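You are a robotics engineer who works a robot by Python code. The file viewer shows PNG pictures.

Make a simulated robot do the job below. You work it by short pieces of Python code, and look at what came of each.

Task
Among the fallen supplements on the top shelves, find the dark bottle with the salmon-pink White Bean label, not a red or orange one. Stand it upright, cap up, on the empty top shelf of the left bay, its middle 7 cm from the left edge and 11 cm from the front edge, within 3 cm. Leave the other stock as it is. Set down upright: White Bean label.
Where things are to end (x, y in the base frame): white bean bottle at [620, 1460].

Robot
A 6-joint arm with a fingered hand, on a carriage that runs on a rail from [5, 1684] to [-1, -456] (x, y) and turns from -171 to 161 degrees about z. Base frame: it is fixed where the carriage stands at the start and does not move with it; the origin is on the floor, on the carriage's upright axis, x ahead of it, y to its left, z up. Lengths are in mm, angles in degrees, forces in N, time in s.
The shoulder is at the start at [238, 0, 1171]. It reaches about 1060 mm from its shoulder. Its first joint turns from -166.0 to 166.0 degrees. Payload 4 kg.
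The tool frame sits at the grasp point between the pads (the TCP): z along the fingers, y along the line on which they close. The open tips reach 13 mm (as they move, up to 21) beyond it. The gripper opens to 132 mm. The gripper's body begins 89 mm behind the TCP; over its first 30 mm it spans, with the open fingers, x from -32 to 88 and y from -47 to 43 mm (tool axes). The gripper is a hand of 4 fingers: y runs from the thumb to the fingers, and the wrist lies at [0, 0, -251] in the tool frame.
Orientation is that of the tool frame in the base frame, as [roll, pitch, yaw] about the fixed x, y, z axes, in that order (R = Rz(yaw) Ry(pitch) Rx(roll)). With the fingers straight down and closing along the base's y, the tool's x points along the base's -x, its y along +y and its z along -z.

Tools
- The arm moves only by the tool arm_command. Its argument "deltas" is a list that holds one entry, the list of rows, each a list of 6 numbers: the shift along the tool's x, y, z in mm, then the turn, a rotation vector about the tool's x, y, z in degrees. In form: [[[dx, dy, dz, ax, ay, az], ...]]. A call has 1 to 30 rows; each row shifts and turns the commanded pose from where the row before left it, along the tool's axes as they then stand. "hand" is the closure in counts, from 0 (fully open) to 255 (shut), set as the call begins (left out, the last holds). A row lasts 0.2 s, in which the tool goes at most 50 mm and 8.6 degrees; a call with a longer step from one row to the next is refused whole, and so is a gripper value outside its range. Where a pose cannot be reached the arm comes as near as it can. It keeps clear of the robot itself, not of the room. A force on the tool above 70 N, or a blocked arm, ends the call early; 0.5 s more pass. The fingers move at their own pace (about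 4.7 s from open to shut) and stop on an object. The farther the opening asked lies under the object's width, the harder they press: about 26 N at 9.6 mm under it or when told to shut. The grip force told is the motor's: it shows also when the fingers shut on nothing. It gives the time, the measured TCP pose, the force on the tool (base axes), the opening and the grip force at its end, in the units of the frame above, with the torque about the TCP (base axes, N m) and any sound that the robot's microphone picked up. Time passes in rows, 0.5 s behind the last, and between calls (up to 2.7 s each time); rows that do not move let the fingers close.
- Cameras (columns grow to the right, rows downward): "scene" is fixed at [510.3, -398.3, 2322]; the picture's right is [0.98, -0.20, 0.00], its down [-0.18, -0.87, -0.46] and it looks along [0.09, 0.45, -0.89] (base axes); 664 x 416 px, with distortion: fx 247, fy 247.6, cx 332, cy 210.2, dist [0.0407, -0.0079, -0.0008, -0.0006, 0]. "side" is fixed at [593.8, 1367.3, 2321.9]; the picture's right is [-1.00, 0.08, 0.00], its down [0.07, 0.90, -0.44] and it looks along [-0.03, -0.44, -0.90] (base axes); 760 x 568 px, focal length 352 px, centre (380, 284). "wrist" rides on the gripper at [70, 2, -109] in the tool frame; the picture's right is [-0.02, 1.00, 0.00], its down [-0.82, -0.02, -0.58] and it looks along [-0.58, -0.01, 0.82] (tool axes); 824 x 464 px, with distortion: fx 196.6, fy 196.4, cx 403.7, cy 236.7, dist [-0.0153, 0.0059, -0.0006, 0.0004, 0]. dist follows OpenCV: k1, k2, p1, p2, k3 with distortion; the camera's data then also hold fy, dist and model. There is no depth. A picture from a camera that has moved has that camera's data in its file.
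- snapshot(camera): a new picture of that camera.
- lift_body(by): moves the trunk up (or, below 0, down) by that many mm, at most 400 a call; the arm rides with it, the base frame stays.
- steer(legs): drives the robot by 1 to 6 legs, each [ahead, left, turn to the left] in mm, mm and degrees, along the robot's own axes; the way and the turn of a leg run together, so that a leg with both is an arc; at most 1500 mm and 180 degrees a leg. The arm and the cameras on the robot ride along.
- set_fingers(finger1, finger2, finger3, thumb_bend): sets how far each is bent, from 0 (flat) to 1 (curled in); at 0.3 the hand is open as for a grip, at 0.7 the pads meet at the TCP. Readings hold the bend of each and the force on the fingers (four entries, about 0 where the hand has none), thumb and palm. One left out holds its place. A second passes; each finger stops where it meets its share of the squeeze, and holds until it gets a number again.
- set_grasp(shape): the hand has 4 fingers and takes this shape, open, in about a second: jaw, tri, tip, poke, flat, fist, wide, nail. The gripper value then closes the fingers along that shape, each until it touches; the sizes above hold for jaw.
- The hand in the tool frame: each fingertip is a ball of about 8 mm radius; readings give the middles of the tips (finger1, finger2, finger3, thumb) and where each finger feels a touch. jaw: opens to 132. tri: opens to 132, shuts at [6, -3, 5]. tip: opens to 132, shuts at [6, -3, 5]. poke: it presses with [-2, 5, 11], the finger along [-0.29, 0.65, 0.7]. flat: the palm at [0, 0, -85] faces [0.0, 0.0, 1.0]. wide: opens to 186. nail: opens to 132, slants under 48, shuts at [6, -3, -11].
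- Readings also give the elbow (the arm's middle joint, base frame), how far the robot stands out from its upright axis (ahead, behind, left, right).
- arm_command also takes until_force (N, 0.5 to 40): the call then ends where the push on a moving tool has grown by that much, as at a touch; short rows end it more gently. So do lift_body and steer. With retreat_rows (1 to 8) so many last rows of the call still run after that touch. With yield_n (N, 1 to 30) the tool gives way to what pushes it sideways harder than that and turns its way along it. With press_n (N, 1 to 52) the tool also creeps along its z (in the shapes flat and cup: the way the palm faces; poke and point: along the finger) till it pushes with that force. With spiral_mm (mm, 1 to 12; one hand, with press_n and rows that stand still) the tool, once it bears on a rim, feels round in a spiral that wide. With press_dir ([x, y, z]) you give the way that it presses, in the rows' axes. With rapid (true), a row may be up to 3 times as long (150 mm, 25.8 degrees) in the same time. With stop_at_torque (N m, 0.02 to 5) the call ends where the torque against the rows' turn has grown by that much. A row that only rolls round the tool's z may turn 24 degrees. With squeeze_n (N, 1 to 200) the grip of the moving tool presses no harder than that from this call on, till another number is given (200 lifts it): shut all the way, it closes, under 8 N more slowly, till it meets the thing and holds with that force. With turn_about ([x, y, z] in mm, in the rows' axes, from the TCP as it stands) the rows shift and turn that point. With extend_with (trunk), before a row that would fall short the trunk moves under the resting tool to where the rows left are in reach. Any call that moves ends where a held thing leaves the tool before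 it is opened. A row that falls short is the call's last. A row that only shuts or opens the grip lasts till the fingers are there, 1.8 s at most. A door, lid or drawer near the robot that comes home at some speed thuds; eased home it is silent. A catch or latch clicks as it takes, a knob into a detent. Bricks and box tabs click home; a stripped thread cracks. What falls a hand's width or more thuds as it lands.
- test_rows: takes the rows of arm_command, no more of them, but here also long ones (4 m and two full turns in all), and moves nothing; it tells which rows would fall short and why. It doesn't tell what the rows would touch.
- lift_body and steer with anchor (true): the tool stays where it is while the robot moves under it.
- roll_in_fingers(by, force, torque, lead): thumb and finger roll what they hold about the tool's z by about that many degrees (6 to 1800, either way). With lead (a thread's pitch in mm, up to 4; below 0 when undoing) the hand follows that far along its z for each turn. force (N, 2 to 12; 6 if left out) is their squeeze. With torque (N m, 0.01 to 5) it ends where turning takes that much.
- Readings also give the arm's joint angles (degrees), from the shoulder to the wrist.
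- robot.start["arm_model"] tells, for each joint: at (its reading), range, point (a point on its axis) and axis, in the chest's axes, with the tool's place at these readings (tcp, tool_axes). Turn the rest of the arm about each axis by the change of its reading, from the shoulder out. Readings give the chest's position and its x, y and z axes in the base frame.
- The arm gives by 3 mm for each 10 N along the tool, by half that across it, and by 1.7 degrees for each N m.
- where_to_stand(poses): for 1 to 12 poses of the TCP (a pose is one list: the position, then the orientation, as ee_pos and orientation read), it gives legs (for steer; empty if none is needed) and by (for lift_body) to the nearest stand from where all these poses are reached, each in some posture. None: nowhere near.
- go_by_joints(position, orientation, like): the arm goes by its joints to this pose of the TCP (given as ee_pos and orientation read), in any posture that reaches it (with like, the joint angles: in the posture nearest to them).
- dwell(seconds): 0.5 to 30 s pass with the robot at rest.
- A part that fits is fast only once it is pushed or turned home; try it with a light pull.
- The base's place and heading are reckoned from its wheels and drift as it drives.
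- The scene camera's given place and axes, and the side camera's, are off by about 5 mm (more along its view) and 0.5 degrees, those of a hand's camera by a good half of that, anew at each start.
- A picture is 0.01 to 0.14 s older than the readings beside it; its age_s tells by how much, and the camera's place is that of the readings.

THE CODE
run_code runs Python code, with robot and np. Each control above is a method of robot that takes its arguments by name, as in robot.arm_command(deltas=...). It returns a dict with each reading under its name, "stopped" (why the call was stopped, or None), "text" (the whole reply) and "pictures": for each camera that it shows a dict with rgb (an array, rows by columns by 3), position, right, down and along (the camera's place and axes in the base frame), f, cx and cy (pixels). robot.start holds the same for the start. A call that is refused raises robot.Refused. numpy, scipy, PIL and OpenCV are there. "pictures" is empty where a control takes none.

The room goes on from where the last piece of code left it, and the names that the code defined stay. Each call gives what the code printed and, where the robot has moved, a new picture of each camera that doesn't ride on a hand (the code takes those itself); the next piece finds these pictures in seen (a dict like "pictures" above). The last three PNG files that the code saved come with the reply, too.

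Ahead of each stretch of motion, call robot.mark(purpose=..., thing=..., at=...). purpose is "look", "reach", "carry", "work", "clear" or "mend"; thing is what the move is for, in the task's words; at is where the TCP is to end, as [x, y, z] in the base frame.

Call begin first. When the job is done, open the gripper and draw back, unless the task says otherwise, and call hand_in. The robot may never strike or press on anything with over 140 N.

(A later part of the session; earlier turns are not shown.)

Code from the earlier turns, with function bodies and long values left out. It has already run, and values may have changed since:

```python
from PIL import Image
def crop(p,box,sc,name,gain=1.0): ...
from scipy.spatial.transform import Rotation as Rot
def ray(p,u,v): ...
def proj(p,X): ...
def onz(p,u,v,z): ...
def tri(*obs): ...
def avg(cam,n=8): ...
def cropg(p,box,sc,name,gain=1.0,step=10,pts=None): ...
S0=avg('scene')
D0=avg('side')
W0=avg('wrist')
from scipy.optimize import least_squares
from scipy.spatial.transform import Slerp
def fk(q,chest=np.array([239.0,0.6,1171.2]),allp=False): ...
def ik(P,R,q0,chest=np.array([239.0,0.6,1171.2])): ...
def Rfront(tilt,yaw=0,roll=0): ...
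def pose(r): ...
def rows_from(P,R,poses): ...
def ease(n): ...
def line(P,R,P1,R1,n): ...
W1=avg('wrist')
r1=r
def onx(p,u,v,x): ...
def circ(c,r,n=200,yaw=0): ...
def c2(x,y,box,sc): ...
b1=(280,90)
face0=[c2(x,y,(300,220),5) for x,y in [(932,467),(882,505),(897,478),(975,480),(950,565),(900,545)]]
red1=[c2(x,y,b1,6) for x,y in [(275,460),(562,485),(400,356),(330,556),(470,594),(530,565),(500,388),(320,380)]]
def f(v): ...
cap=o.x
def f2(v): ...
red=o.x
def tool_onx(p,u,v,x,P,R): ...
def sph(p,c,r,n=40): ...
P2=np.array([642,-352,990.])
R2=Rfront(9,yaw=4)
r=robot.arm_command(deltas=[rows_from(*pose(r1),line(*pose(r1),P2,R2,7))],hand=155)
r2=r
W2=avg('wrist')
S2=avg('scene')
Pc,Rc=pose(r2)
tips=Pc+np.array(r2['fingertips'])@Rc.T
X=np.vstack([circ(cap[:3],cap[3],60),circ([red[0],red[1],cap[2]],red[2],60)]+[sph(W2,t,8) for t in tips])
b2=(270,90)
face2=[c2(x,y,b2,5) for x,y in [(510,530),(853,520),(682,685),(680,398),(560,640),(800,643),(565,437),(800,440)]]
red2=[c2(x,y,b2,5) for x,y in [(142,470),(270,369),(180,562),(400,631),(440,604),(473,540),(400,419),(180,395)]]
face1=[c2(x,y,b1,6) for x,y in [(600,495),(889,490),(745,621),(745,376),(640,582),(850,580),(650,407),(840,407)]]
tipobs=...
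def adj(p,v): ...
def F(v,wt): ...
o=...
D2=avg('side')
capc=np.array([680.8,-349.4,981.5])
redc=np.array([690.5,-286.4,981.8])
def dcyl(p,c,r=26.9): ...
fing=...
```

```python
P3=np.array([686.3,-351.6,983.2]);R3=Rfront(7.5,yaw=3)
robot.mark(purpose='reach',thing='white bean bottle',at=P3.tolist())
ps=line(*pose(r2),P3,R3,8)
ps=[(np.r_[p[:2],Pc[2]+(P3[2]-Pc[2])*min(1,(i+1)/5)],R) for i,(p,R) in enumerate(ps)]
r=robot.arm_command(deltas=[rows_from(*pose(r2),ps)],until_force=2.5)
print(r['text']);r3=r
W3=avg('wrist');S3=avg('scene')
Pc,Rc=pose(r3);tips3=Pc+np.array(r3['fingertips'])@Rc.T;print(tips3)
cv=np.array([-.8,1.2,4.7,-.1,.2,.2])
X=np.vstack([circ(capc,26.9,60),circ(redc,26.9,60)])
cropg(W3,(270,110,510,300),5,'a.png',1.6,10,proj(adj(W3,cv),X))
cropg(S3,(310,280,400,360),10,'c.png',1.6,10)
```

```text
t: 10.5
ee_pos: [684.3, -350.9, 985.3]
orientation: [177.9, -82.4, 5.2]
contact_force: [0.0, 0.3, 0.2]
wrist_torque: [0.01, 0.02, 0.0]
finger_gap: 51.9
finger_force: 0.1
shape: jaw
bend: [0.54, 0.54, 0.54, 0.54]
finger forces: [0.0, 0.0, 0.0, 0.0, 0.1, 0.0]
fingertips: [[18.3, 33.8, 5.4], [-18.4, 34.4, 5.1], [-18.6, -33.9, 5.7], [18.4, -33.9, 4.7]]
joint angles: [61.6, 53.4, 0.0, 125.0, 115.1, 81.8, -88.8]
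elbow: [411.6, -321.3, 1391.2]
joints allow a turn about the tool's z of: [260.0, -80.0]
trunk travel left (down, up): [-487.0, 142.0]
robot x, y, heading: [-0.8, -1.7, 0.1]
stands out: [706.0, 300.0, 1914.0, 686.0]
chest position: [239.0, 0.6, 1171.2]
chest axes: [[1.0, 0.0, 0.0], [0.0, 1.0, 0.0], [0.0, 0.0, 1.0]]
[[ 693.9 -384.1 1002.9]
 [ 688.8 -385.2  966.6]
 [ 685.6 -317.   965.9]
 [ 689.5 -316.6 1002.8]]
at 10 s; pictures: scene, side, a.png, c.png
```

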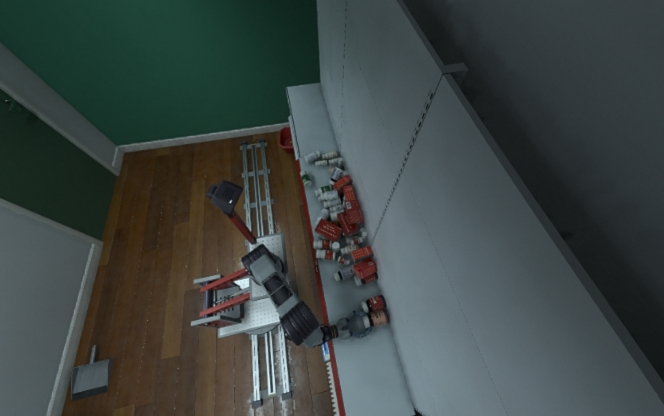

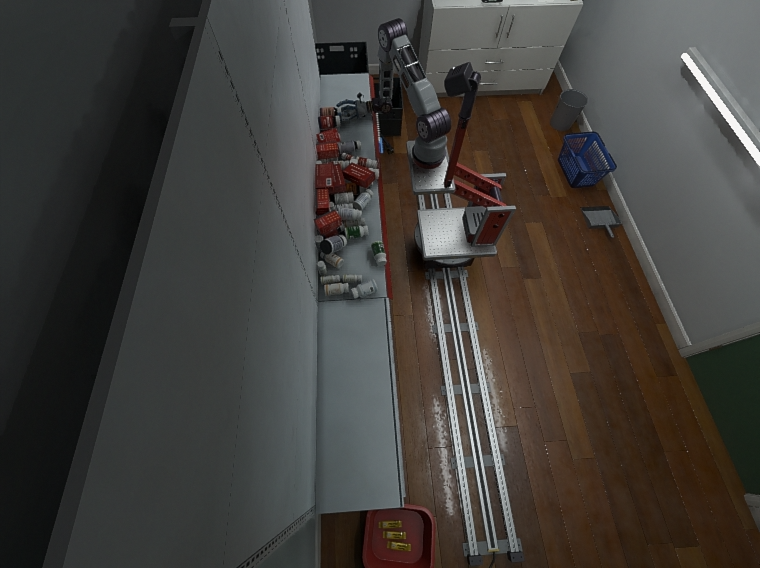

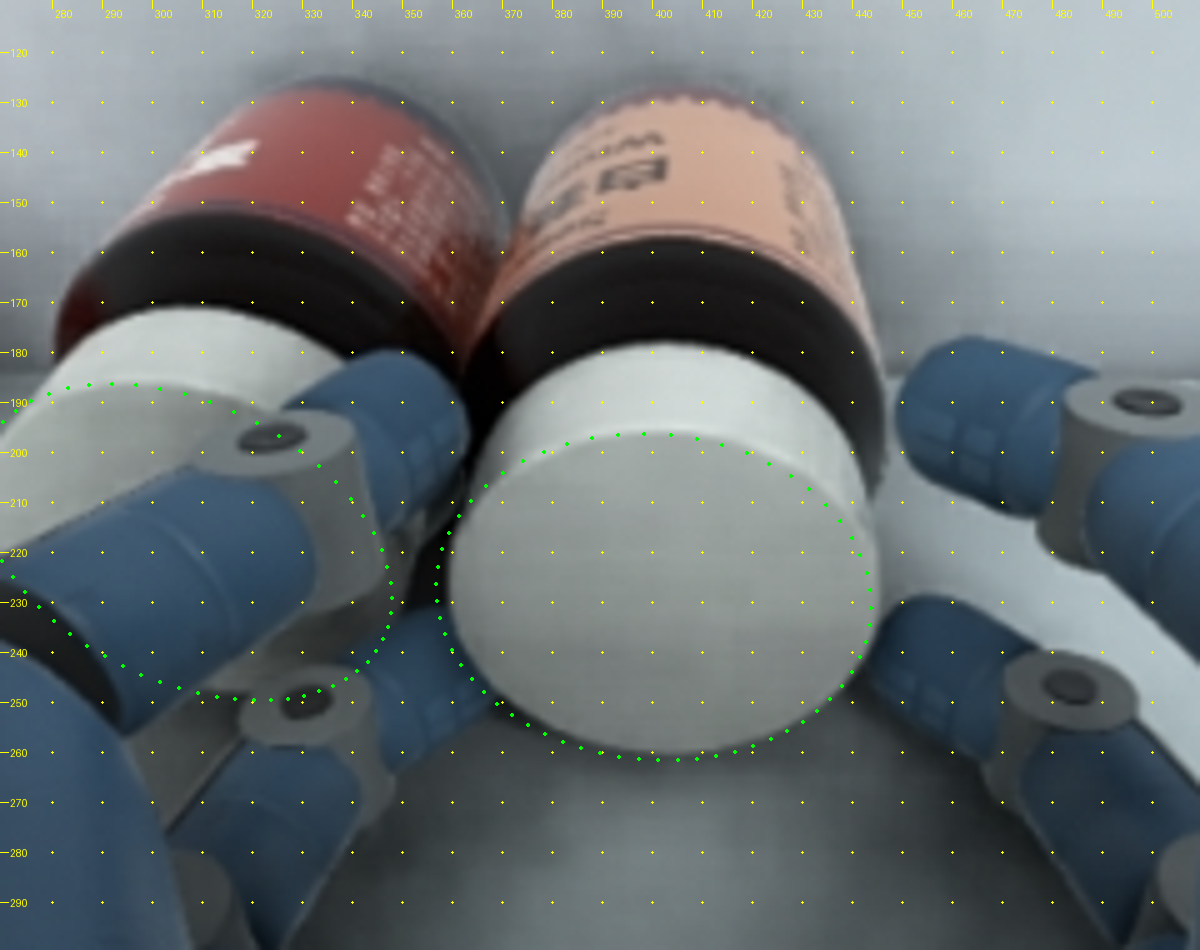

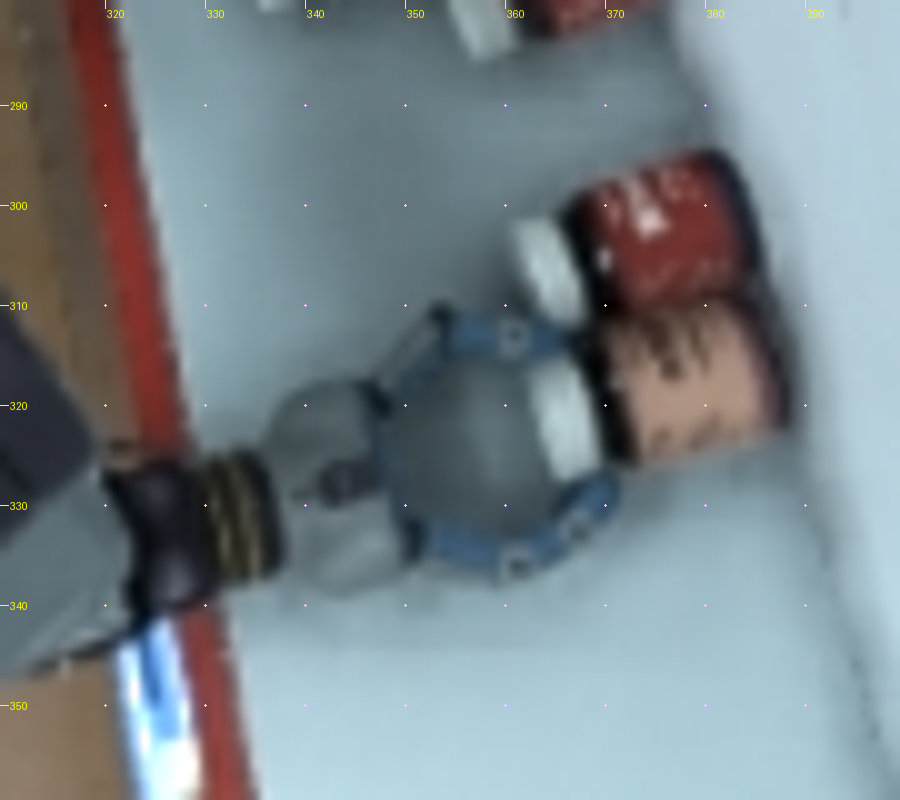

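```python
robot.mark(purpose='reach',thing='white bean bottle',at=[685.5,-351,984])
d=Rc.T@np.array([1.3,0,-1.5])
r=robot.arm_command(deltas=[[[*map(float,d),0,0,0]]+[[0]*6]*5],hand=255,squeeze_n=22)
print(r['text']);r4=r
W4=avg('wrist');S4=avg('scene')
cropg(W4,(270,110,510,300),5,'a.png',1.6,10,proj(adj(W4,cv),X))
cropg(S4,(310,280,400,360),10,'c.png',1.6,10)
```

```text
t: 11.9
ee_pos: [686.3, -351.5, 982.8]
orientation: [178.0, -82.6, 5.3]
contact_force: [0.4, -0.5, 0.2]
mean force: [-0.02, 0.13, 0.15]
wrist_torque: [-0.02, -0.01, 0.01]
finger_gap: 37.9
finger_force: 15.9
shape: jaw
bend: [0.6, 0.6, 0.59, 0.58]
finger forces: [15.4, 14.4, 15.5, 0.0, 12.5, 0.1]
fingertips: [[17.8, 25.2, 5.2], [-18.1, 26.2, 5.0], [-17.7, -27.4, 4.9], [19.1, -25.4, 5.7]]
touch: [[16.2, 20.1, 5.1], [-16.6, 21.2, 5.0], [-16.4, -23.1, 4.9], [14.6, -23.0, 5.0]]
joint angles: [61.4, 53.6, 0.0, 124.7, 115.3, 81.9, -88.7]
elbow: [414.9, -318.4, 1392.7]
joints allow a turn about the tool's z of: [260.0, -80.0]
trunk travel left (down, up): [-487.0, 142.0]
robot x, y, heading: [-0.8, -1.7, 0.1]
stands out: [707.0, 300.0, 1914.0, 686.0]
chest position: [239.0, 0.6, 1171.2]
chest axes: [[1.0, 0.0, 0.0], [0.0, 1.0, 0.0], [0.0, 0.0, 1.0]]
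at 12 s; pictures: scene, side, a.png, c.png
```

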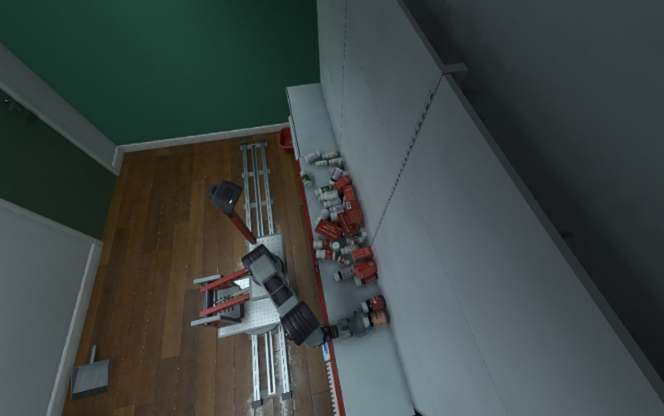

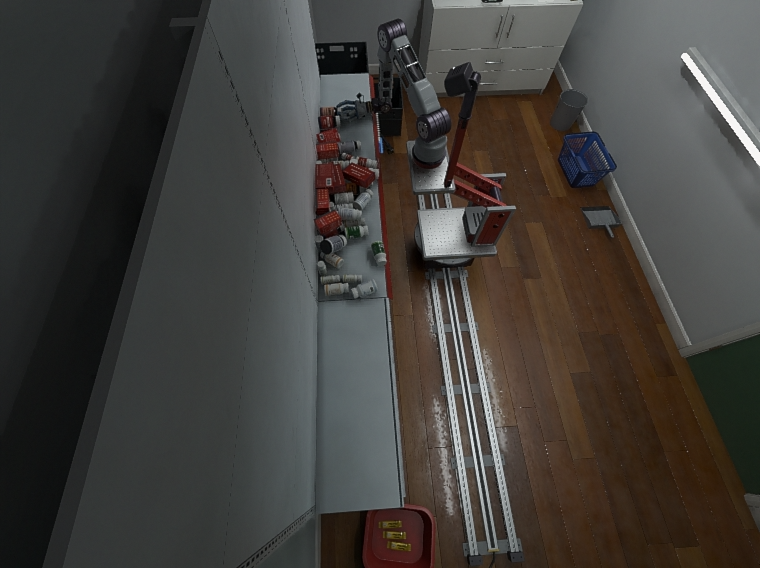

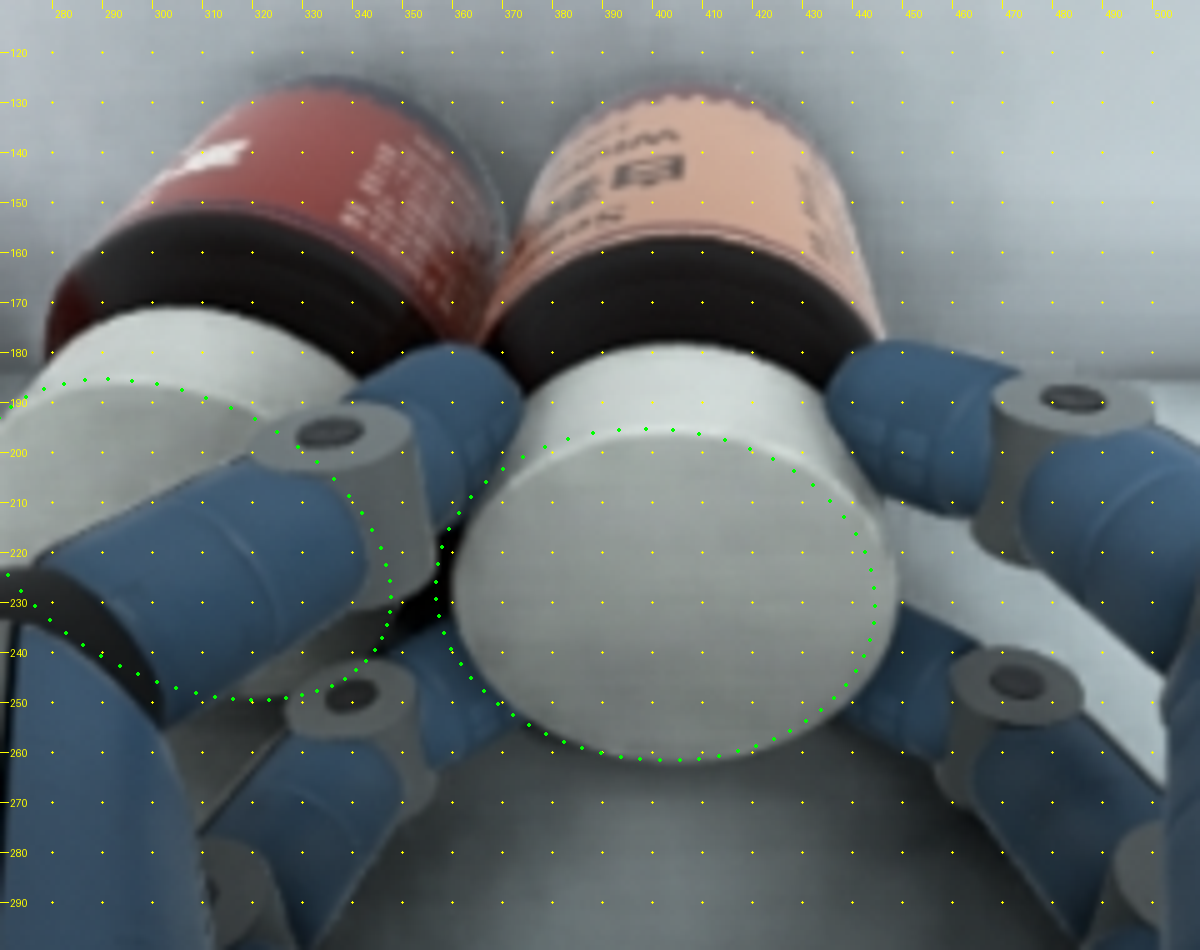

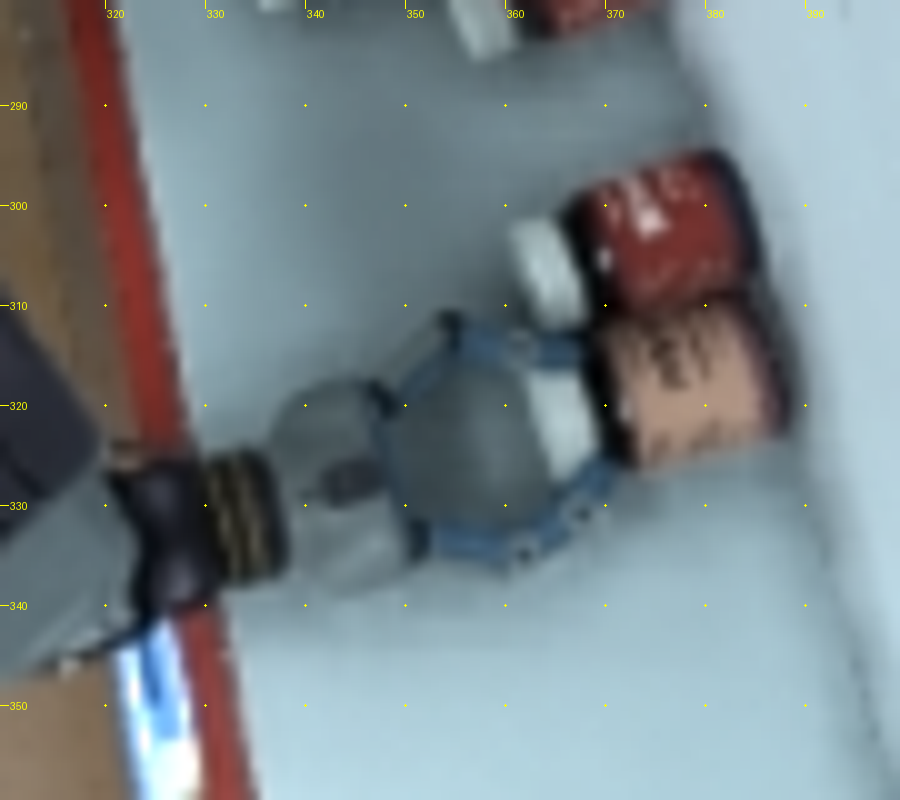

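```python
P4,R4=pose(r4)
P5=P4+[-40,-24,28]
robot.mark(purpose='carry',thing='white bean bottle',at=P5.tolist())
ps=[(P4+np.array([-40*t**1.3,-24*(1-(1-t)**1.6),28*t**1.3]),R4) for t in ease(7)]
r=robot.arm_command(deltas=[rows_from(P4,R4,ps)])
print(r['text']);r5=r
W5=avg('wrist');S5=avg('scene');D5=avg('side')
cropg(W5,(270,110,510,300),5,'a.png',1.6,10)
cropg(S5,(310,280,400,360),10,'c.png',1.6,10)
cropg(D5,(310,70,420,140),10,'b.png',1.6,10)
print('zinc corners',tri((W1,141,76),(W2,33,50)),tri((W1,216,118),(W2,156,119)),tri((W1,197,62),(W2,170,66)))
print('barcode',tri((S0,348.5,205),(D0,329,182)))
```

```text
t: 13.7
ee_pos: [646.2, -375.6, 1011.7]
orientation: [177.9, -82.4, 5.2]
contact_force: [-0.2, 0.7, -1.0]
wrist_torque: [0.03, 0.05, 0.03]
finger_gap: 36.9
finger_force: 21.6
shape: jaw
bend: [0.61, 0.6, 0.59, 0.58]
finger forces: [22.4, 22.2, 23.1, 0.1, 20.6, 0.0]
fingertips: [[18.2, 24.1, 4.8], [-18.0, 25.1, 4.7], [-17.9, -26.0, 4.9], [18.9, -25.1, 3.3]]
touch: [[15.6, 19.4, 4.3], [-15.5, 20.9, 4.0], [-16.0, -22.4, 3.7], [16.0, -21.7, 5.3]]
joint angles: [67.8, 49.6, 0.0, 125.5, 108.4, 80.8, -85.6]
elbow: [368.6, -321.9, 1412.2]
joints allow a turn about the tool's z of: [250.0, -80.0]
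trunk travel left (down, up): [-487.0, 142.0]
robot x, y, heading: [-0.8, -1.7, 0.1]
stands out: [667.0, 300.0, 1914.0, 686.0]
chest position: [238.9, 0.5, 1171.2]
chest axes: [[1.0, 0.0, 0.0], [0.0, 1.0, 0.0001], [0.0, -0.0001, 1.0]]
zinc corners (array([ 702.8, -124.1, 1075.3]), [0.8, 0.8]) (array([ 707.9, -157.1, 1039.7]), [0.8, 0.8]) (array([ 804.9,  -98. , 1065.8]), [0.3, 0.3])
barcode (array([ 738.2,  242.5, 1096.8]), [1.8, 1.8])
at 14 s; pictures: scene, side, a.png, c.png, b.png
```

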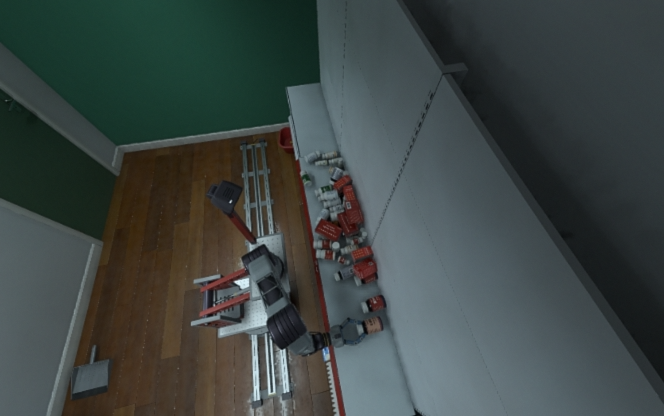

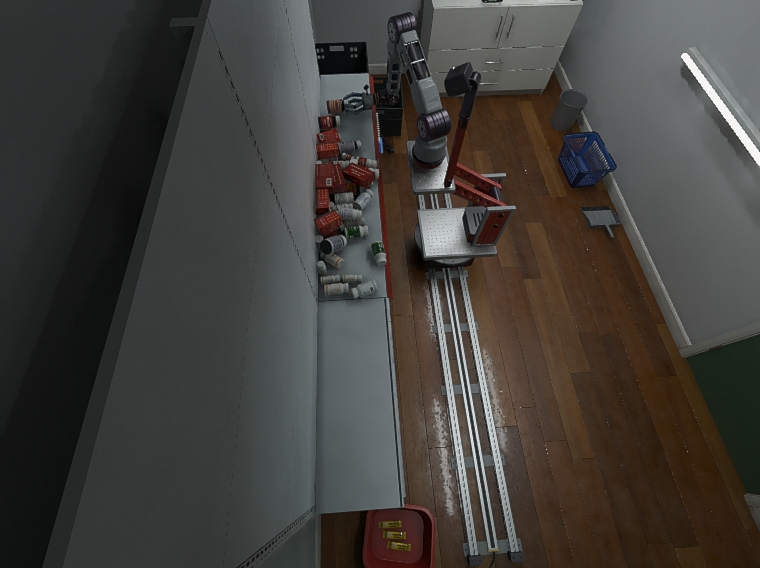

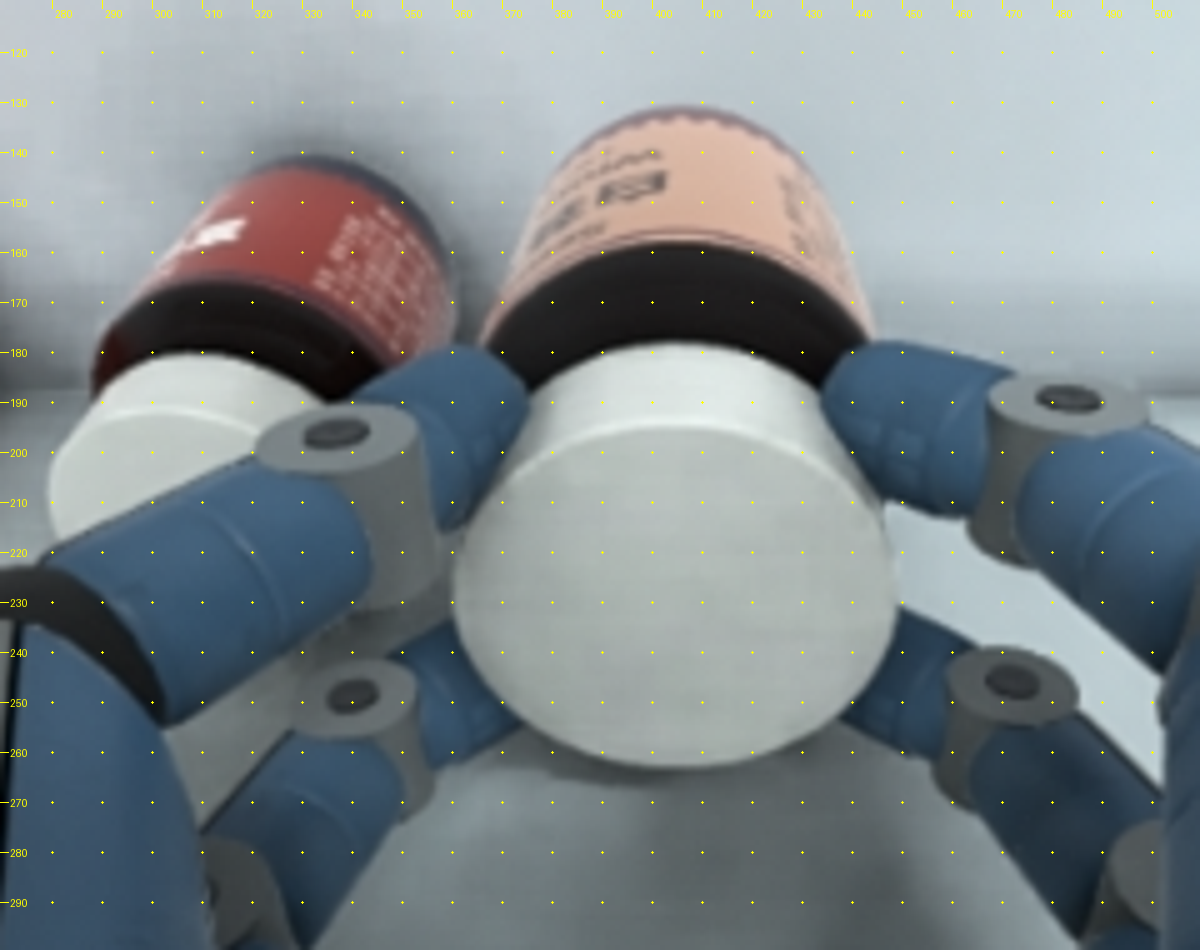

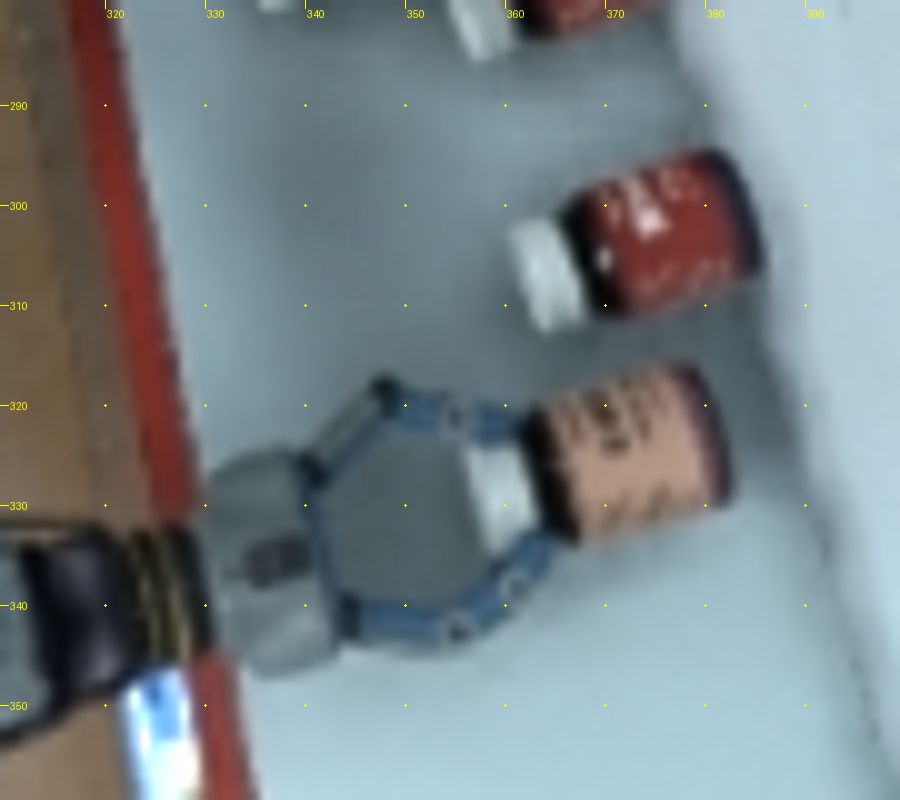

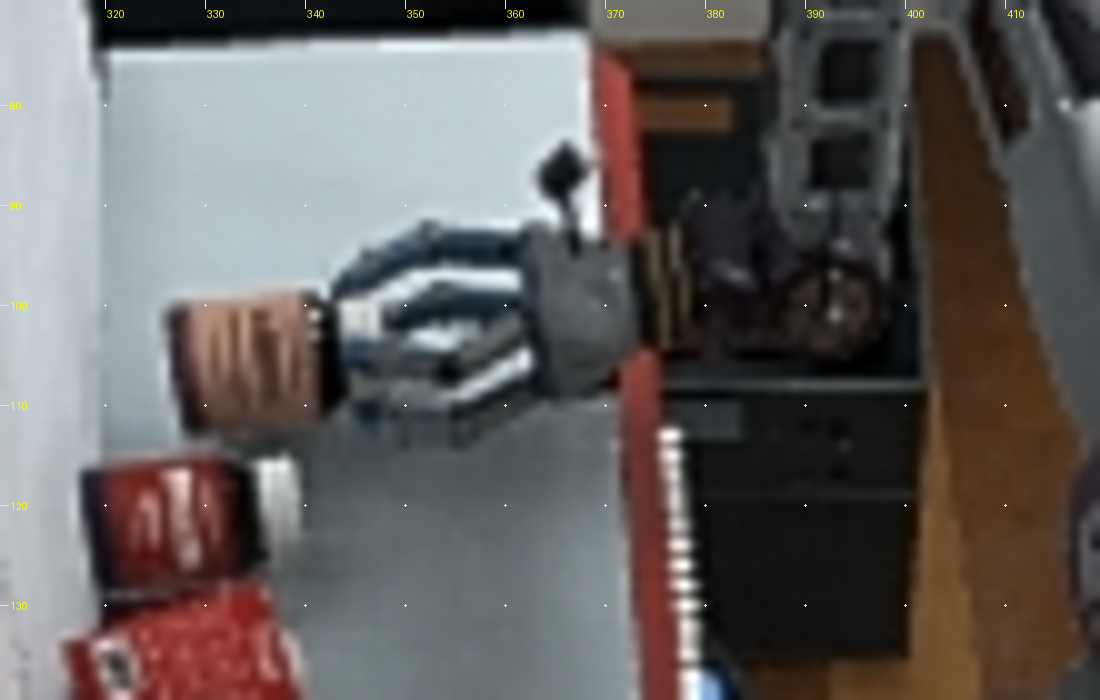

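```python
P5,R5=pose(r5)
def Rup(ax,yaw):
    R0=Rot.from_euler('z',yaw,degrees=True).as_matrix()@np.diag([-1.,1,-1])
    a=R0@ax;v=np.cross(a,[0,0,-1]);return Rot.from_rotvec(v/np.linalg.norm(v)*np.arcsin(np.linalg.norm(v))).as_matrix()@R0
ax=R5.T@np.array([1,0.015,-0.045]);ax/=np.linalg.norm(ax);print(ax*100)
capT=R4.T@(np.array([681,-351.6,982])-P4);print(capT)
q5=np.array(r5['joint angles'])
P6=np.array([610,400,1270.]);R6=Rup(ax,45)
q6,e=ik(P6,R6,[-45,15,0,90,0,70,-88]);print(q6,e)
pf,Rf=fk(q5);dP=P5-pf
def sm(t): t=np.clip(t,0,1);return 3*t*t-2*t**3
ps=[];N=30
for i in range(1,N+1):
    t=i/N
    a=sm(t/.62);b=sm((t-.27)/.73)
    q=q5+(q6-q5)*a;q[0]=q5[0]+(q6[0]-q5[0])*b
    p,R,pts=fk(q,allp=True);p=p+dP*(1-a)
    p[0]=min(p[0],600+60*np.tanh((p[0]-600)/60)) if t>.3 and p[0]>600 else p[0]
    ps.append((p,R))
qq=q5
for p,R in ps:
    qq,e=ik(p,R,qq);print(p,'base',p+R@(capT+ax*119),qq)
rows=rows_from(P5,R5,ps)
print(max(np.linalg.norm(r[:3]) for r in rows),max(np.linalg.norm(r[3:]) for r in rows))
```

```text
[ 8.7  3.9 99.5]
[-1.5 -0.2 -5.1]
[-48.3  15.1   0.   88.6  -2.7  71.5 -86. ] 1.134508122772193e-09
[ 647.  -374.4 1014.4] base [ 760.5 -370.9 1008.3] [ 67.9  49.2   0.  125.3 107.4  80.7 -85.6]
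[ 648.9 -370.9 1021.7] base [ 762.1 -362.4 1015.8] [ 67.9  48.4   0.  124.4 104.7  80.5 -85.6]
[ 650.7 -365.6 1032.6] base [ 763.1 -349.4 1026.2] [ 67.9  47.1   0.  123.  100.6  80.2 -85.6]
[ 651.2 -358.9 1045.4] base [ 761.6 -332.9 1037.4] [ 67.9  45.4   0.  121.2  95.1  79.7 -85.6]
[ 648.9 -351.9 1058.9] base [ 755.8 -314.9 1047.3] [ 67.9  43.4   0.  119.   88.6  79.2 -85.6]
[ 642.9 -345.9 1071.7] base [ 744.5 -298.1 1053.9] [ 67.9  41.1   0.  116.5  81.1  78.5 -85.7]
[ 632.6 -342.9 1083.3] base [ 727.  -285.4 1056.6] [ 67.8  38.5   0.  113.8  73.   77.9 -85.7]
[ 618.1 -344.3 1093.9] base [ 703.6 -279.7 1055.7] [ 67.8  35.9   0.  110.9  64.4  77.1 -85.7]
[ 603.4 -347.8 1104.2] base [ 677.9 -279.  1052.7] [ 67.3  33.1   0.  108.   55.5  76.4 -85.8]
[ 594.2 -349.5 1115.6] base [ 655.4 -279.5 1050.1] [ 65.4  30.3   0.  105.   46.6  75.6 -85.8]
[ 591.7 -350.5 1129.7] base [ 638.2 -283.2 1050.6] [ 62.3  27.6   0.  102.1  37.8  74.9 -85.8]
[ 597.  -349.9 1147.2] base [ 628.8 -289.4 1056.3] [ 58.1  25.    0.   99.3  29.4  74.2 -85.9]
[ 610.6 -345.7 1168.4] base [ 629.6 -295.6 1068.1] [ 53.   22.5   0.   96.7  21.5  73.5 -85.9]
[ 629.6 -335.  1192.3] base [ 638.8 -297.3 1085.3] [ 47.3  20.1   0.   94.6  14.3  72.8 -86.2]
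[ 646.  -314.7 1216.9] base [ 649.  -289.8 1105.9] [ 41.5  17.    0.   94.4   8.2  71.9 -87.1]
[ 654.8 -282.4 1239.6] base [ 654.9 -269.  1126.6] [ 35.8  12.7   0.   96.4   3.3  70.4 -88.5]
[ 658.2 -236.8 1257.6] base [ 658.  -231.8 1144. ] [ 29.5   7.9   0.  100.   -0.1  69.  -89.6]
[ 659.3 -177.6 1268.2] base [ 660.  -177.2 1154.4] [ 21.9   3.3   0.  104.   -2.   67.9 -89.8]
[ 659.6 -106.5 1270. ] base [ 660.6 -106.7 1156.3] [ 13.    0.2   0.  107.3  -2.5  67.5 -88.7]
[ 659.7  -31.7 1270. ] base [ 660.7  -31.8 1156.3] [  2.9  -1.4   0.  109.   -2.7  67.5 -86.5]
[ 659.7   42.5 1270. ] base [ 660.7   42.6 1156.3] [ -7.3  -1.2   0.  108.8  -2.9  67.6 -84. ]
[ 659.6  113.6 1270. ] base [ 660.6  113.7 1156.3] [-16.7   0.5   0.  106.9  -3.1  67.9 -82.2]
[ 659.3  179.1 1270. ] base [ 660.3  179.4 1156.3] [-24.6   3.4   0.  103.7  -3.1  68.3 -81.4]
[ 658.4  237.4 1270. ] base [ 659.4  237.8 1156.3] [-30.9   6.7   0.   99.7  -3.1  69.  -81.7]
[ 656.2  287.2 1270. ] base [ 657.1  287.7 1156.3] [-35.9   9.9   0.   95.6  -3.   69.8 -82.8]
[ 650.9  328.  1270. ] base [ 651.7  328.5 1156.3] [-39.8  12.5   0.   92.1  -2.8  70.6 -84.2]
[ 640.6  359.5 1270. ] base [ 641.4  360.1 1156.3] [-43.   14.2   0.   89.8  -2.7  71.1 -85.3]
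[ 626.6  381.9 1270. ] base [ 627.4  382.6 1156.3] [-45.7  14.9   0.   88.9  -2.7  71.4 -85.8]
[ 614.6  395.4 1270. ] base [ 615.3  396.1 1156.3] [-47.6  15.    0.   88.7  -2.7  71.4 -86. ]
[ 609.9  400.  1270. ] base [ 610.6  400.7 1156.3] [-48.3  15.1   0.   88.6  -2.7  71.5 -86. ]
74.7815539240759 12.85692308737765
at 14 s; pictures: none, as the robot has not moved
```

```python
P6=np.array([610,400,1275.])
C=[P5,np.array([625,-400,1290.]),np.array([605,-280,1320.]),P6]
u=np.linspace(0,1,400)[:,None]
B=(1-u)**3*C[0]+3*(1-u)**2*u*C[1]+3*(1-u)*u*u*C[2]+u**3*C[3]
sl=Slerp([0,1],Rot.from_matrix([R5,R6]));ang=np.degrees(Rot.from_matrix(R5.T@R6).magnitude());print(ang)
g=1-(1-u[:,0])**1.4
cost=np.r_[0,np.cumsum(np.hypot(np.linalg.norm(np.diff(B,axis=0),axis=1)/50,np.diff(g)*ang/8.6))]
sp=np.minimum(1,np.minimum(np.arange(1,31),np.arange(30,0,-1))/3.5);f_=np.cumsum(sp)/sp.sum()
us=np.interp(f_*cost[-1],cost,u[:,0])
ps=[(np.array([np.interp(x,u[:,0],B[:,k]) for k in range(3)]),sl(1-(1-min(x,1))**1.4).as_matrix()) for x in us]
qq=q5
for p,R in ps:
    qq,e=ik(p,R,qq);print(p,'base',p+R@(capT+ax*119),qq)
rows=rows_from(P5,R5,ps)
print(max(np.linalg.norm(r[:3]) for r in rows),max(np.linalg.norm(r[3:]) for r in rows))
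print(robot.test_rows(deltas=[rows])['text'])
```

```text
148.81373354067978
[ 645.6 -376.3 1019.8] base [ 759.1 -377.2 1012.5] [ 67.7  47.9   0.  126.8 109.6  80.1 -83.9]
[ 644.3 -377.4 1035.7] base [ 757.5 -383.5 1026.1] [ 67.3  44.6   0.  129.2 112.2  78.4 -80.3]
[ 642.4 -378.3 1059. ] base [ 754.5 -392.2 1045.3] [ 66.4  39.4   0.  132.3 116.   75.2 -74.5]
[ 640.1 -378.3 1085.3] base [ 750.  -400.6 1066.1] [ 65.1  33.    0.  135.5 120.2  70.3 -67.1]
[ 637.8 -376.6 1110.4] base [ 744.5 -406.9 1085.1] [ 63.4  26.4   0.  137.9 123.9  64.1 -59.2]
[ 635.5 -373.2 1134.4] base [ 738.  -410.5 1102.3] [ 61.2  19.7   0.  139.5 126.9  56.5 -50.6]
[ 633.1 -367.6 1157. ] base [ 730.5 -411.1 1117.6] [ 58.6  13.2   0.  140.2 128.7  47.6 -41.4]
[ 630.7 -359.6 1178.2] base [ 722.3 -408.1 1131.2] [ 55.6   7.1   0.  140.1 128.9  37.7 -31. ]
[ 628.3 -348.7 1197.7] base [ 713.3 -401.  1143. ] [ 52.1   1.6   0.  139.1 126.   27.1 -18.3]
[ 626.  -334.7 1215.6] base [ 703.8 -389.3 1153. ] [ 48.3  -3.    0.  137.5 115.9  16.8   1.1]
[ 623.8 -317.3 1231.5] base [ 694.  -372.9 1161.4] [ 44.   -6.7   0.  135.4  79.    9.1  46.7]
[ 621.6 -296.2 1245.5] base [ 684.2 -351.5 1168.2] [ 39.5  -9.5   0.  133.1  17.   11.3 117.2]
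[ 619.6 -271.5 1257.4] base [ 674.6 -325.2 1173.6] [ 34.7 -11.5   0.  130.7  -4.6  19.7 147.2]
[ 617.7 -243.1 1267.3] base [ 665.4 -294.3 1177.6] [ 29.7 -13.    0.  128.4 -11.6  28.5 162.5]
[ 616.1 -211.4 1275.3] base [ 656.9 -259.1 1180.5] [ 24.4 -13.9   0.  126.2 -14.4  36.8 173.8]
[ 614.6 -176.7 1281.5] base [ 649.2 -220.3 1182.3] [ 18.9 -14.4   0.  124.3 -15.3  44.2 183.5]
[ 613.3 -139.3 1286. ] base [ 642.3 -178.4 1183.3] [ 13.1 -14.5   0.  122.5 -15.3  50.6 192.6]
[ 612.2  -99.6 1289.2] base [ 636.2 -134.1 1183.5] [  7.2 -14.3   0.  120.9 -14.7  56.  201.4]
[ 611.3  -57.9 1291.1] base [ 630.9  -87.9 1183.1] [  1.1 -13.7   0.  119.4 -13.7  60.4 210.1]
[ 610.6  -14.7 1292. ] base [ 626.5  -40.1 1182.2] [ -5.1 -12.6   0.  117.9 -12.4  63.8 218.6]
[ 610.1   29.9 1291.9] base [ 622.7    8.8 1180.9] [-11.2 -11.2   0.  116.2 -10.9  66.3 226.8]
[ 609.7   75.5 1291.2] base [ 619.5   58.6 1179.2] [-17.2  -9.3   0.  114.2  -9.3  68.  234.7]
[ 609.4  122.1 1289.9] base [ 617.   109.  1177.2] [-22.8  -6.9   0.  112.   -7.8  69.1 242.2]
[ 609.3  169.4 1288.1] base [ 614.9  159.7 1174.9] [-28.2  -4.1   0.  109.3  -6.4  69.7 249.2]
[ 609.2  217.4 1285.8] base [ 613.3  210.8 1172.3] [-33.2  -0.8   0.  106.1  -5.1  70.  255.6]
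[ 609.3  265.9 1283.3] base [ 612.1  262.  1169.6] [-37.7   2.9   0.  102.3  -4.1  70.2 261.4]
[ 609.5  315.  1280.4] base [ 611.2  313.3 1166.7] [-41.9   6.9   0.   97.8  -3.3  70.6 266.5]
[ 609.7  357.3 1277.8] base [ 610.8  357.1 1164. ] [-45.2  10.8   0.   93.2  -2.8  71.2 270.5]
[ 609.9  385.7 1275.9] base [ 610.7  386.3 1162.2] [-47.3  13.5   0.   89.8  -2.7  71.8 272.9]
[ 610.  400. 1275.] base [ 610.7  400.7 1161.3] [-48.3  15.    0.   88.   -2.7  72.2 274. ]
49.10033163437897 7.703935576691968
would fall short: row 16, 17, 18, 19, 20, 21, 22, 23, 24, 25, 26, 27, 28, 29 (row 16: joint 6 at its end (1 is at the shoulder); short by 34.0 mm and 6.0 degrees; another posture of the arm reaches the last pose; with extend_with the robot looks for a place from which the rows are in reach)
fingertips at the last pose, as now bent (base frame): [[581.0, 404.0, 1269.0], [605.0, 430.0, 1272.0], [641.0, 394.0, 1274.0], [615.0, 369.0, 1272.0]]
at 14 s; pictures: scene, side
```

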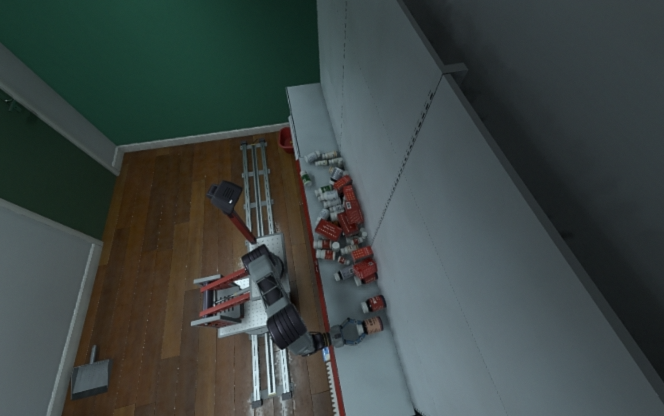

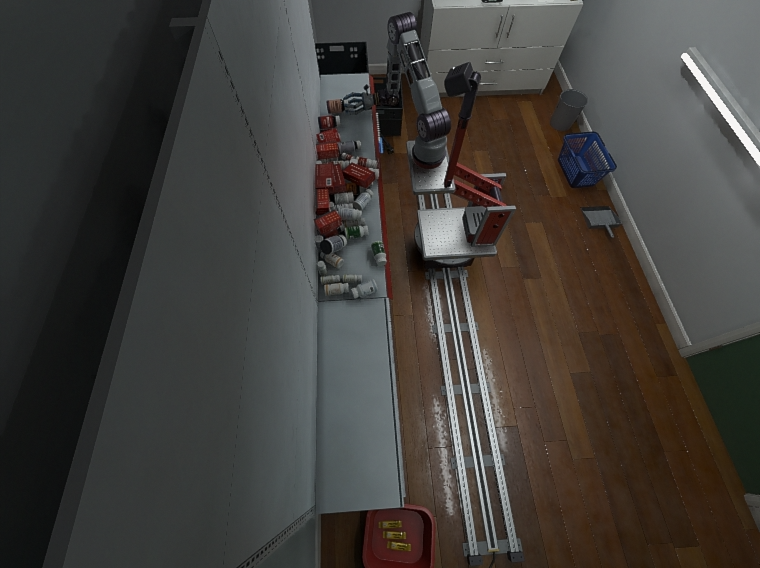

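```python
R6=Rup(ax,-55)
q6,e=ik(P6,R6,[-45,15,0,90,0,70,14]);print(q6,e)
a5=R5@ax;v=np.cross(a5,[0,0,-1]);pv=v/np.linalg.norm(v)*np.arccos(-a5[2])
Rm=Rot.from_rotvec(pv).as_matrix()@R5;yv=Rot.from_matrix(R6@Rm.T).as_rotvec();print(np.degrees(pv),np.degrees(yv))
def ori(x): 
    x=min(x,1);return Rot.from_rotvec(yv*(1-(1-x)**1.5)).as_matrix()@Rot.from_rotvec(pv*(1-(1-x)**2.6)).as_matrix()@R5
Rs=Rot.from_matrix([ori(x) for x in u[:,0]])
da=np.degrees((Rs[:-1].inv()*Rs[1:]).magnitude())
cost=np.r_[0,np.cumsum(((np.linalg.norm(np.diff(B,axis=0),axis=1)/50)**4+(da/8.6)**4)**.25)]
us=np.interp(f_*cost[-1],cost,u[:,0])
ps=[(np.array([np.interp(x,u[:,0],B[:,k]) for k in range(3)]),ori(x)) for x in us]
qq=q5
for p,R in ps:
    qq,e=ik(p,R,qq);print(p,'base',p+R@(capT+ax*119),qq)
rows=rows_from(P5,R5,ps)
print(max(np.linalg.norm(r[:3]) for r in rows),max(np.linalg.norm(r[3:]) for r in rows))
print(robot.test_rows(deltas=[rows])['text'])
```

```text
[-49.1  20.    0.   80.7  -4.3  82.7  14.8] 7.390473340239748e-13
[-1.3 87.4  0. ] [ -0.    0.  123.7]
[ 645.7 -376.2 1018.3] base [ 758.9 -371.5 1008.6] [ 68.1  47.6   0.  125.1 106.   78.5 -83.2]
[ 644.7 -377.1 1031.5] base [ 756.7 -366.7 1014.7] [ 68.3  44.2   0.  123.9 101.1  74.4 -78. ]
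[ 643.1 -378.1 1051. ] base [ 751.9 -359.2 1023.8] [ 68.3  39.6   0.  121.3  92.8  69.6 -69.8]
[ 641.2 -378.5 1073.3] base [ 744.3 -350.3 1034.4] [ 67.7  35.3   0.  117.6  82.3  66.3 -59.8]
[ 639.2 -377.8 1095.1] base [ 734.8 -341.6 1045.2] [ 66.5  32.1   0.  113.2  71.5  65.2 -50.5]
[ 637.2 -376.  1116.4] base [ 723.6 -333.1 1056.1] [ 65.   29.6   0.  108.7  61.3  66.1 -42.4]
[ 635.2 -372.7 1137.1] base [ 711.2 -324.8 1067.4] [ 63.   27.7   0.  104.3  52.   68.2 -36.2]
[ 633.1 -367.6 1157.2] base [ 697.9 -316.7 1078.8] [ 60.8  26.1   0.  100.2  43.8  71.  -31.7]
[ 630.9 -360.4 1176.5] base [ 684.3 -308.5 1090.5] [ 58.3  24.6   0.   96.8  36.4  73.9 -29. ]
[ 628.7 -350.6 1194.9] base [ 670.9 -299.7 1102.3] [ 55.5  22.9   0.   94.2  29.9  76.5 -27.7]
[ 626.5 -337.6 1212.4] base [ 658.  -289.6 1114.2] [ 52.4  20.9   0.   92.8  24.   78.6 -27.5]
[ 624.2 -320.8 1228.7] base [ 646.2 -277.3 1125.9] [ 48.9  18.5   0.   92.5  18.7  79.9 -28.2]
[ 621.9 -299.4 1243.7] base [ 635.8 -261.6 1137.3] [ 45.1  15.6   0.   93.3  13.9  80.4 -29.3]
[ 619.7 -272.5 1257. ] base [ 627.2 -241.2 1147.9] [ 40.8  12.1   0.   95.3   9.7  80.2 -30.4]
[ 617.5 -239.6 1268.4] base [ 620.5 -215.  1157.4] [ 35.8   8.3   0.   98.1   6.1  79.5 -31. ]
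[ 615.6 -201.1 1277.4] base [ 615.8 -182.7 1165.1] [ 30.    4.5   0.  101.2   3.2  78.6 -30.9]
[ 613.9 -158.4 1283.9] base [ 612.7 -145.2 1171. ] [ 23.5   0.9   0.  104.2   0.9  77.8 -29.5]
[ 612.6 -113.  1288.3] base [ 610.9 -103.9 1174.9] [ 16.4  -2.    0.  106.7  -0.9  77.3 -27. ]
[ 611.5  -66.2 1290.8] base [ 609.9  -60.1 1177.2] [  8.7  -4.    0.  108.4  -2.2  77.  -23.5]
[ 610.7  -18.7 1291.9] base [ 609.4  -14.9 1178.2] [  0.9  -5.    0.  109.3  -3.2  76.9 -19.2]
[ 610.1   29.1 1292. ] base [ 609.2   31.3 1178.2] [ -7.   -5.    0.  109.3  -3.9  76.9 -14.5]
[ 609.6   77.1 1291.2] base [ 609.2   78.2 1177.4] [-14.5  -4.    0.  108.5  -4.4  77.   -9.6]
[ 609.4  125.2 1289.8] base [ 609.2  125.5 1176. ] [-21.5  -2.2   0.  106.8  -4.7  77.2  -5. ]
[ 609.2  173.3 1287.9] base [ 609.4  173.  1174.2] [-27.9   0.4   0.  104.3  -4.8  77.4  -0.6]
[ 609.2  221.4 1285.6] base [ 609.6  220.8 1171.9] [-33.6   3.7   0.  100.9  -4.8  77.9   3.3]
[ 609.3  269.5 1283.1] base [ 609.8  268.8 1169.3] [-38.5   7.5   0.   96.7  -4.8  78.6   6.8]
[ 609.5  317.6 1280.2] base [ 610.   316.8 1166.5] [-42.9  11.7   0.   91.6  -4.7  79.7   9.9]
[ 609.7  358.8 1277.7] base [ 610.3  358.  1163.9] [-46.2  15.7   0.   86.6  -4.5  81.   12.4]
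[ 609.9  386.3 1275.9] base [ 610.5  385.4 1162.2] [-48.2  18.5   0.   82.8  -4.4  82.1  14. ]
[ 610.  400. 1275.] base [ 610.6  399.2 1161.3] [-49.1  20.    0.   80.7  -4.3  82.7  14.8]
48.17535444741961 8.213186793921162
every row is in reach
fingertips at the last pose, as now bent (base frame): [[619.0, 427.0, 1269.0], [641.0, 399.0, 1272.0], [599.0, 369.0, 1274.0], [579.0, 400.0, 1271.0]]
at 14 s; pictures: scene, side
```

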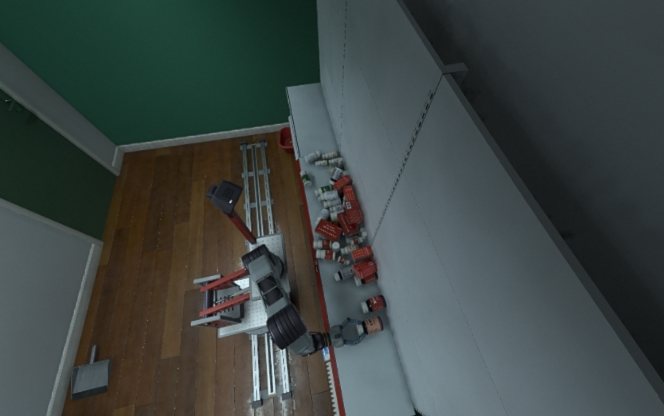

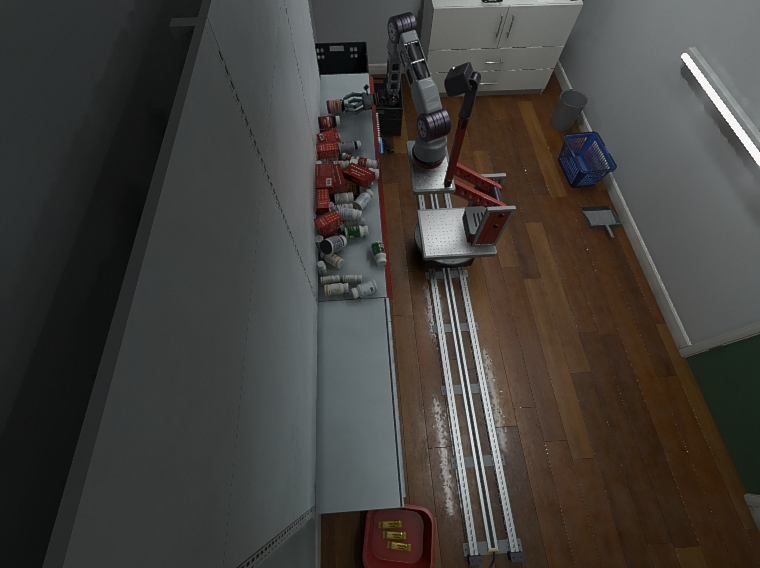

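```python
ps2=[(p+[0,-10*np.sin(np.pi*min(1,(i+1)/12)),0],R) for i,(p,R) in enumerate(ps)]
robot.mark(purpose='carry',thing='white bean bottle',at=P6.tolist())
r=robot.arm_command(deltas=[rows_from(P5,R5,ps2)])
print(r['text']);r6=r
W6=avg('wrist');S6=avg('scene');D6=avg('side')
Image.fromarray(np.clip(W6['rgb']*1.4,0,255).astype(np.uint8)).resize((1648,928),Image.BICUBIC).save('a.png')
def ring(c,a,r,n=30):
    e1=np.cross(a,[0.3,1,0]);e1/=np.linalg.norm(e1);e2=np.cross(a,e1);t=np.linspace(0,6.283,n)
    return c+r*(np.outer(np.cos(t),e1)+np.outer(np.sin(t),e2))
def model(r,n=30):
    P,R=pose(r);a=R@ax;c=P+R@capT
    return np.vstack([ring(c,a,26.9,n),ring(c+41*a,a,31.5,n),ring(c+116*a,a,31.5,n)])
for p,nm in((D6,'b.png'),(S6,'c.png')):
    uv=proj(p,model(r6,16));m=uv.mean(0).astype(int)
    cropg(p,(m[0]-40,m[1]-50,m[0]+40,m[1]+30),10,nm,1.6,10,uv)
```

```text
t: 20.2
ee_pos: [609.8, 401.7, 1276.6]
orientation: [-177.9, 5.1, 124.9]
contact_force: [-0.9, -0.4, -1.3]
wrist_torque: [0.02, 0.0, 0.01]
finger_gap: 37.6
finger_force: 21.8
shape: jaw
bend: [0.61, 0.6, 0.59, 0.58]
finger forces: [23.1, 22.2, 23.7, 0.0, 20.7, 0.0]
fingertips: [[18.2, 24.1, 4.8], [-17.1, 24.5, 3.5], [-17.9, -26.0, 4.9], [18.9, -25.1, 3.3]]
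touch: [[16.0, 19.8, 5.2], [-15.1, 21.1, 3.5], [-15.5, -22.4, 3.9], [15.7, -21.4, 5.9]]
joint angles: [-49.3, 20.1, 0.0, 80.2, -4.6, 83.0, 15.2]
elbow: [356.7, 139.3, 1554.3]
joints allow a turn about the tool's z of: [150.0, -180.0]
trunk travel left (down, up): [-487.0, 142.0]
robot x, y, heading: [-0.8, -1.7, 0.1]
stands out: [676.0, 300.0, 1914.0, 686.0]
chest position: [239.0, 0.6, 1171.2]
chest axes: [[1.0, 0.0, 0.0], [0.0, 1.0, 0.0], [0.0, 0.0, 1.0]]
at 20 s; pictures: scene, side, a.png, b.png, c.png
```

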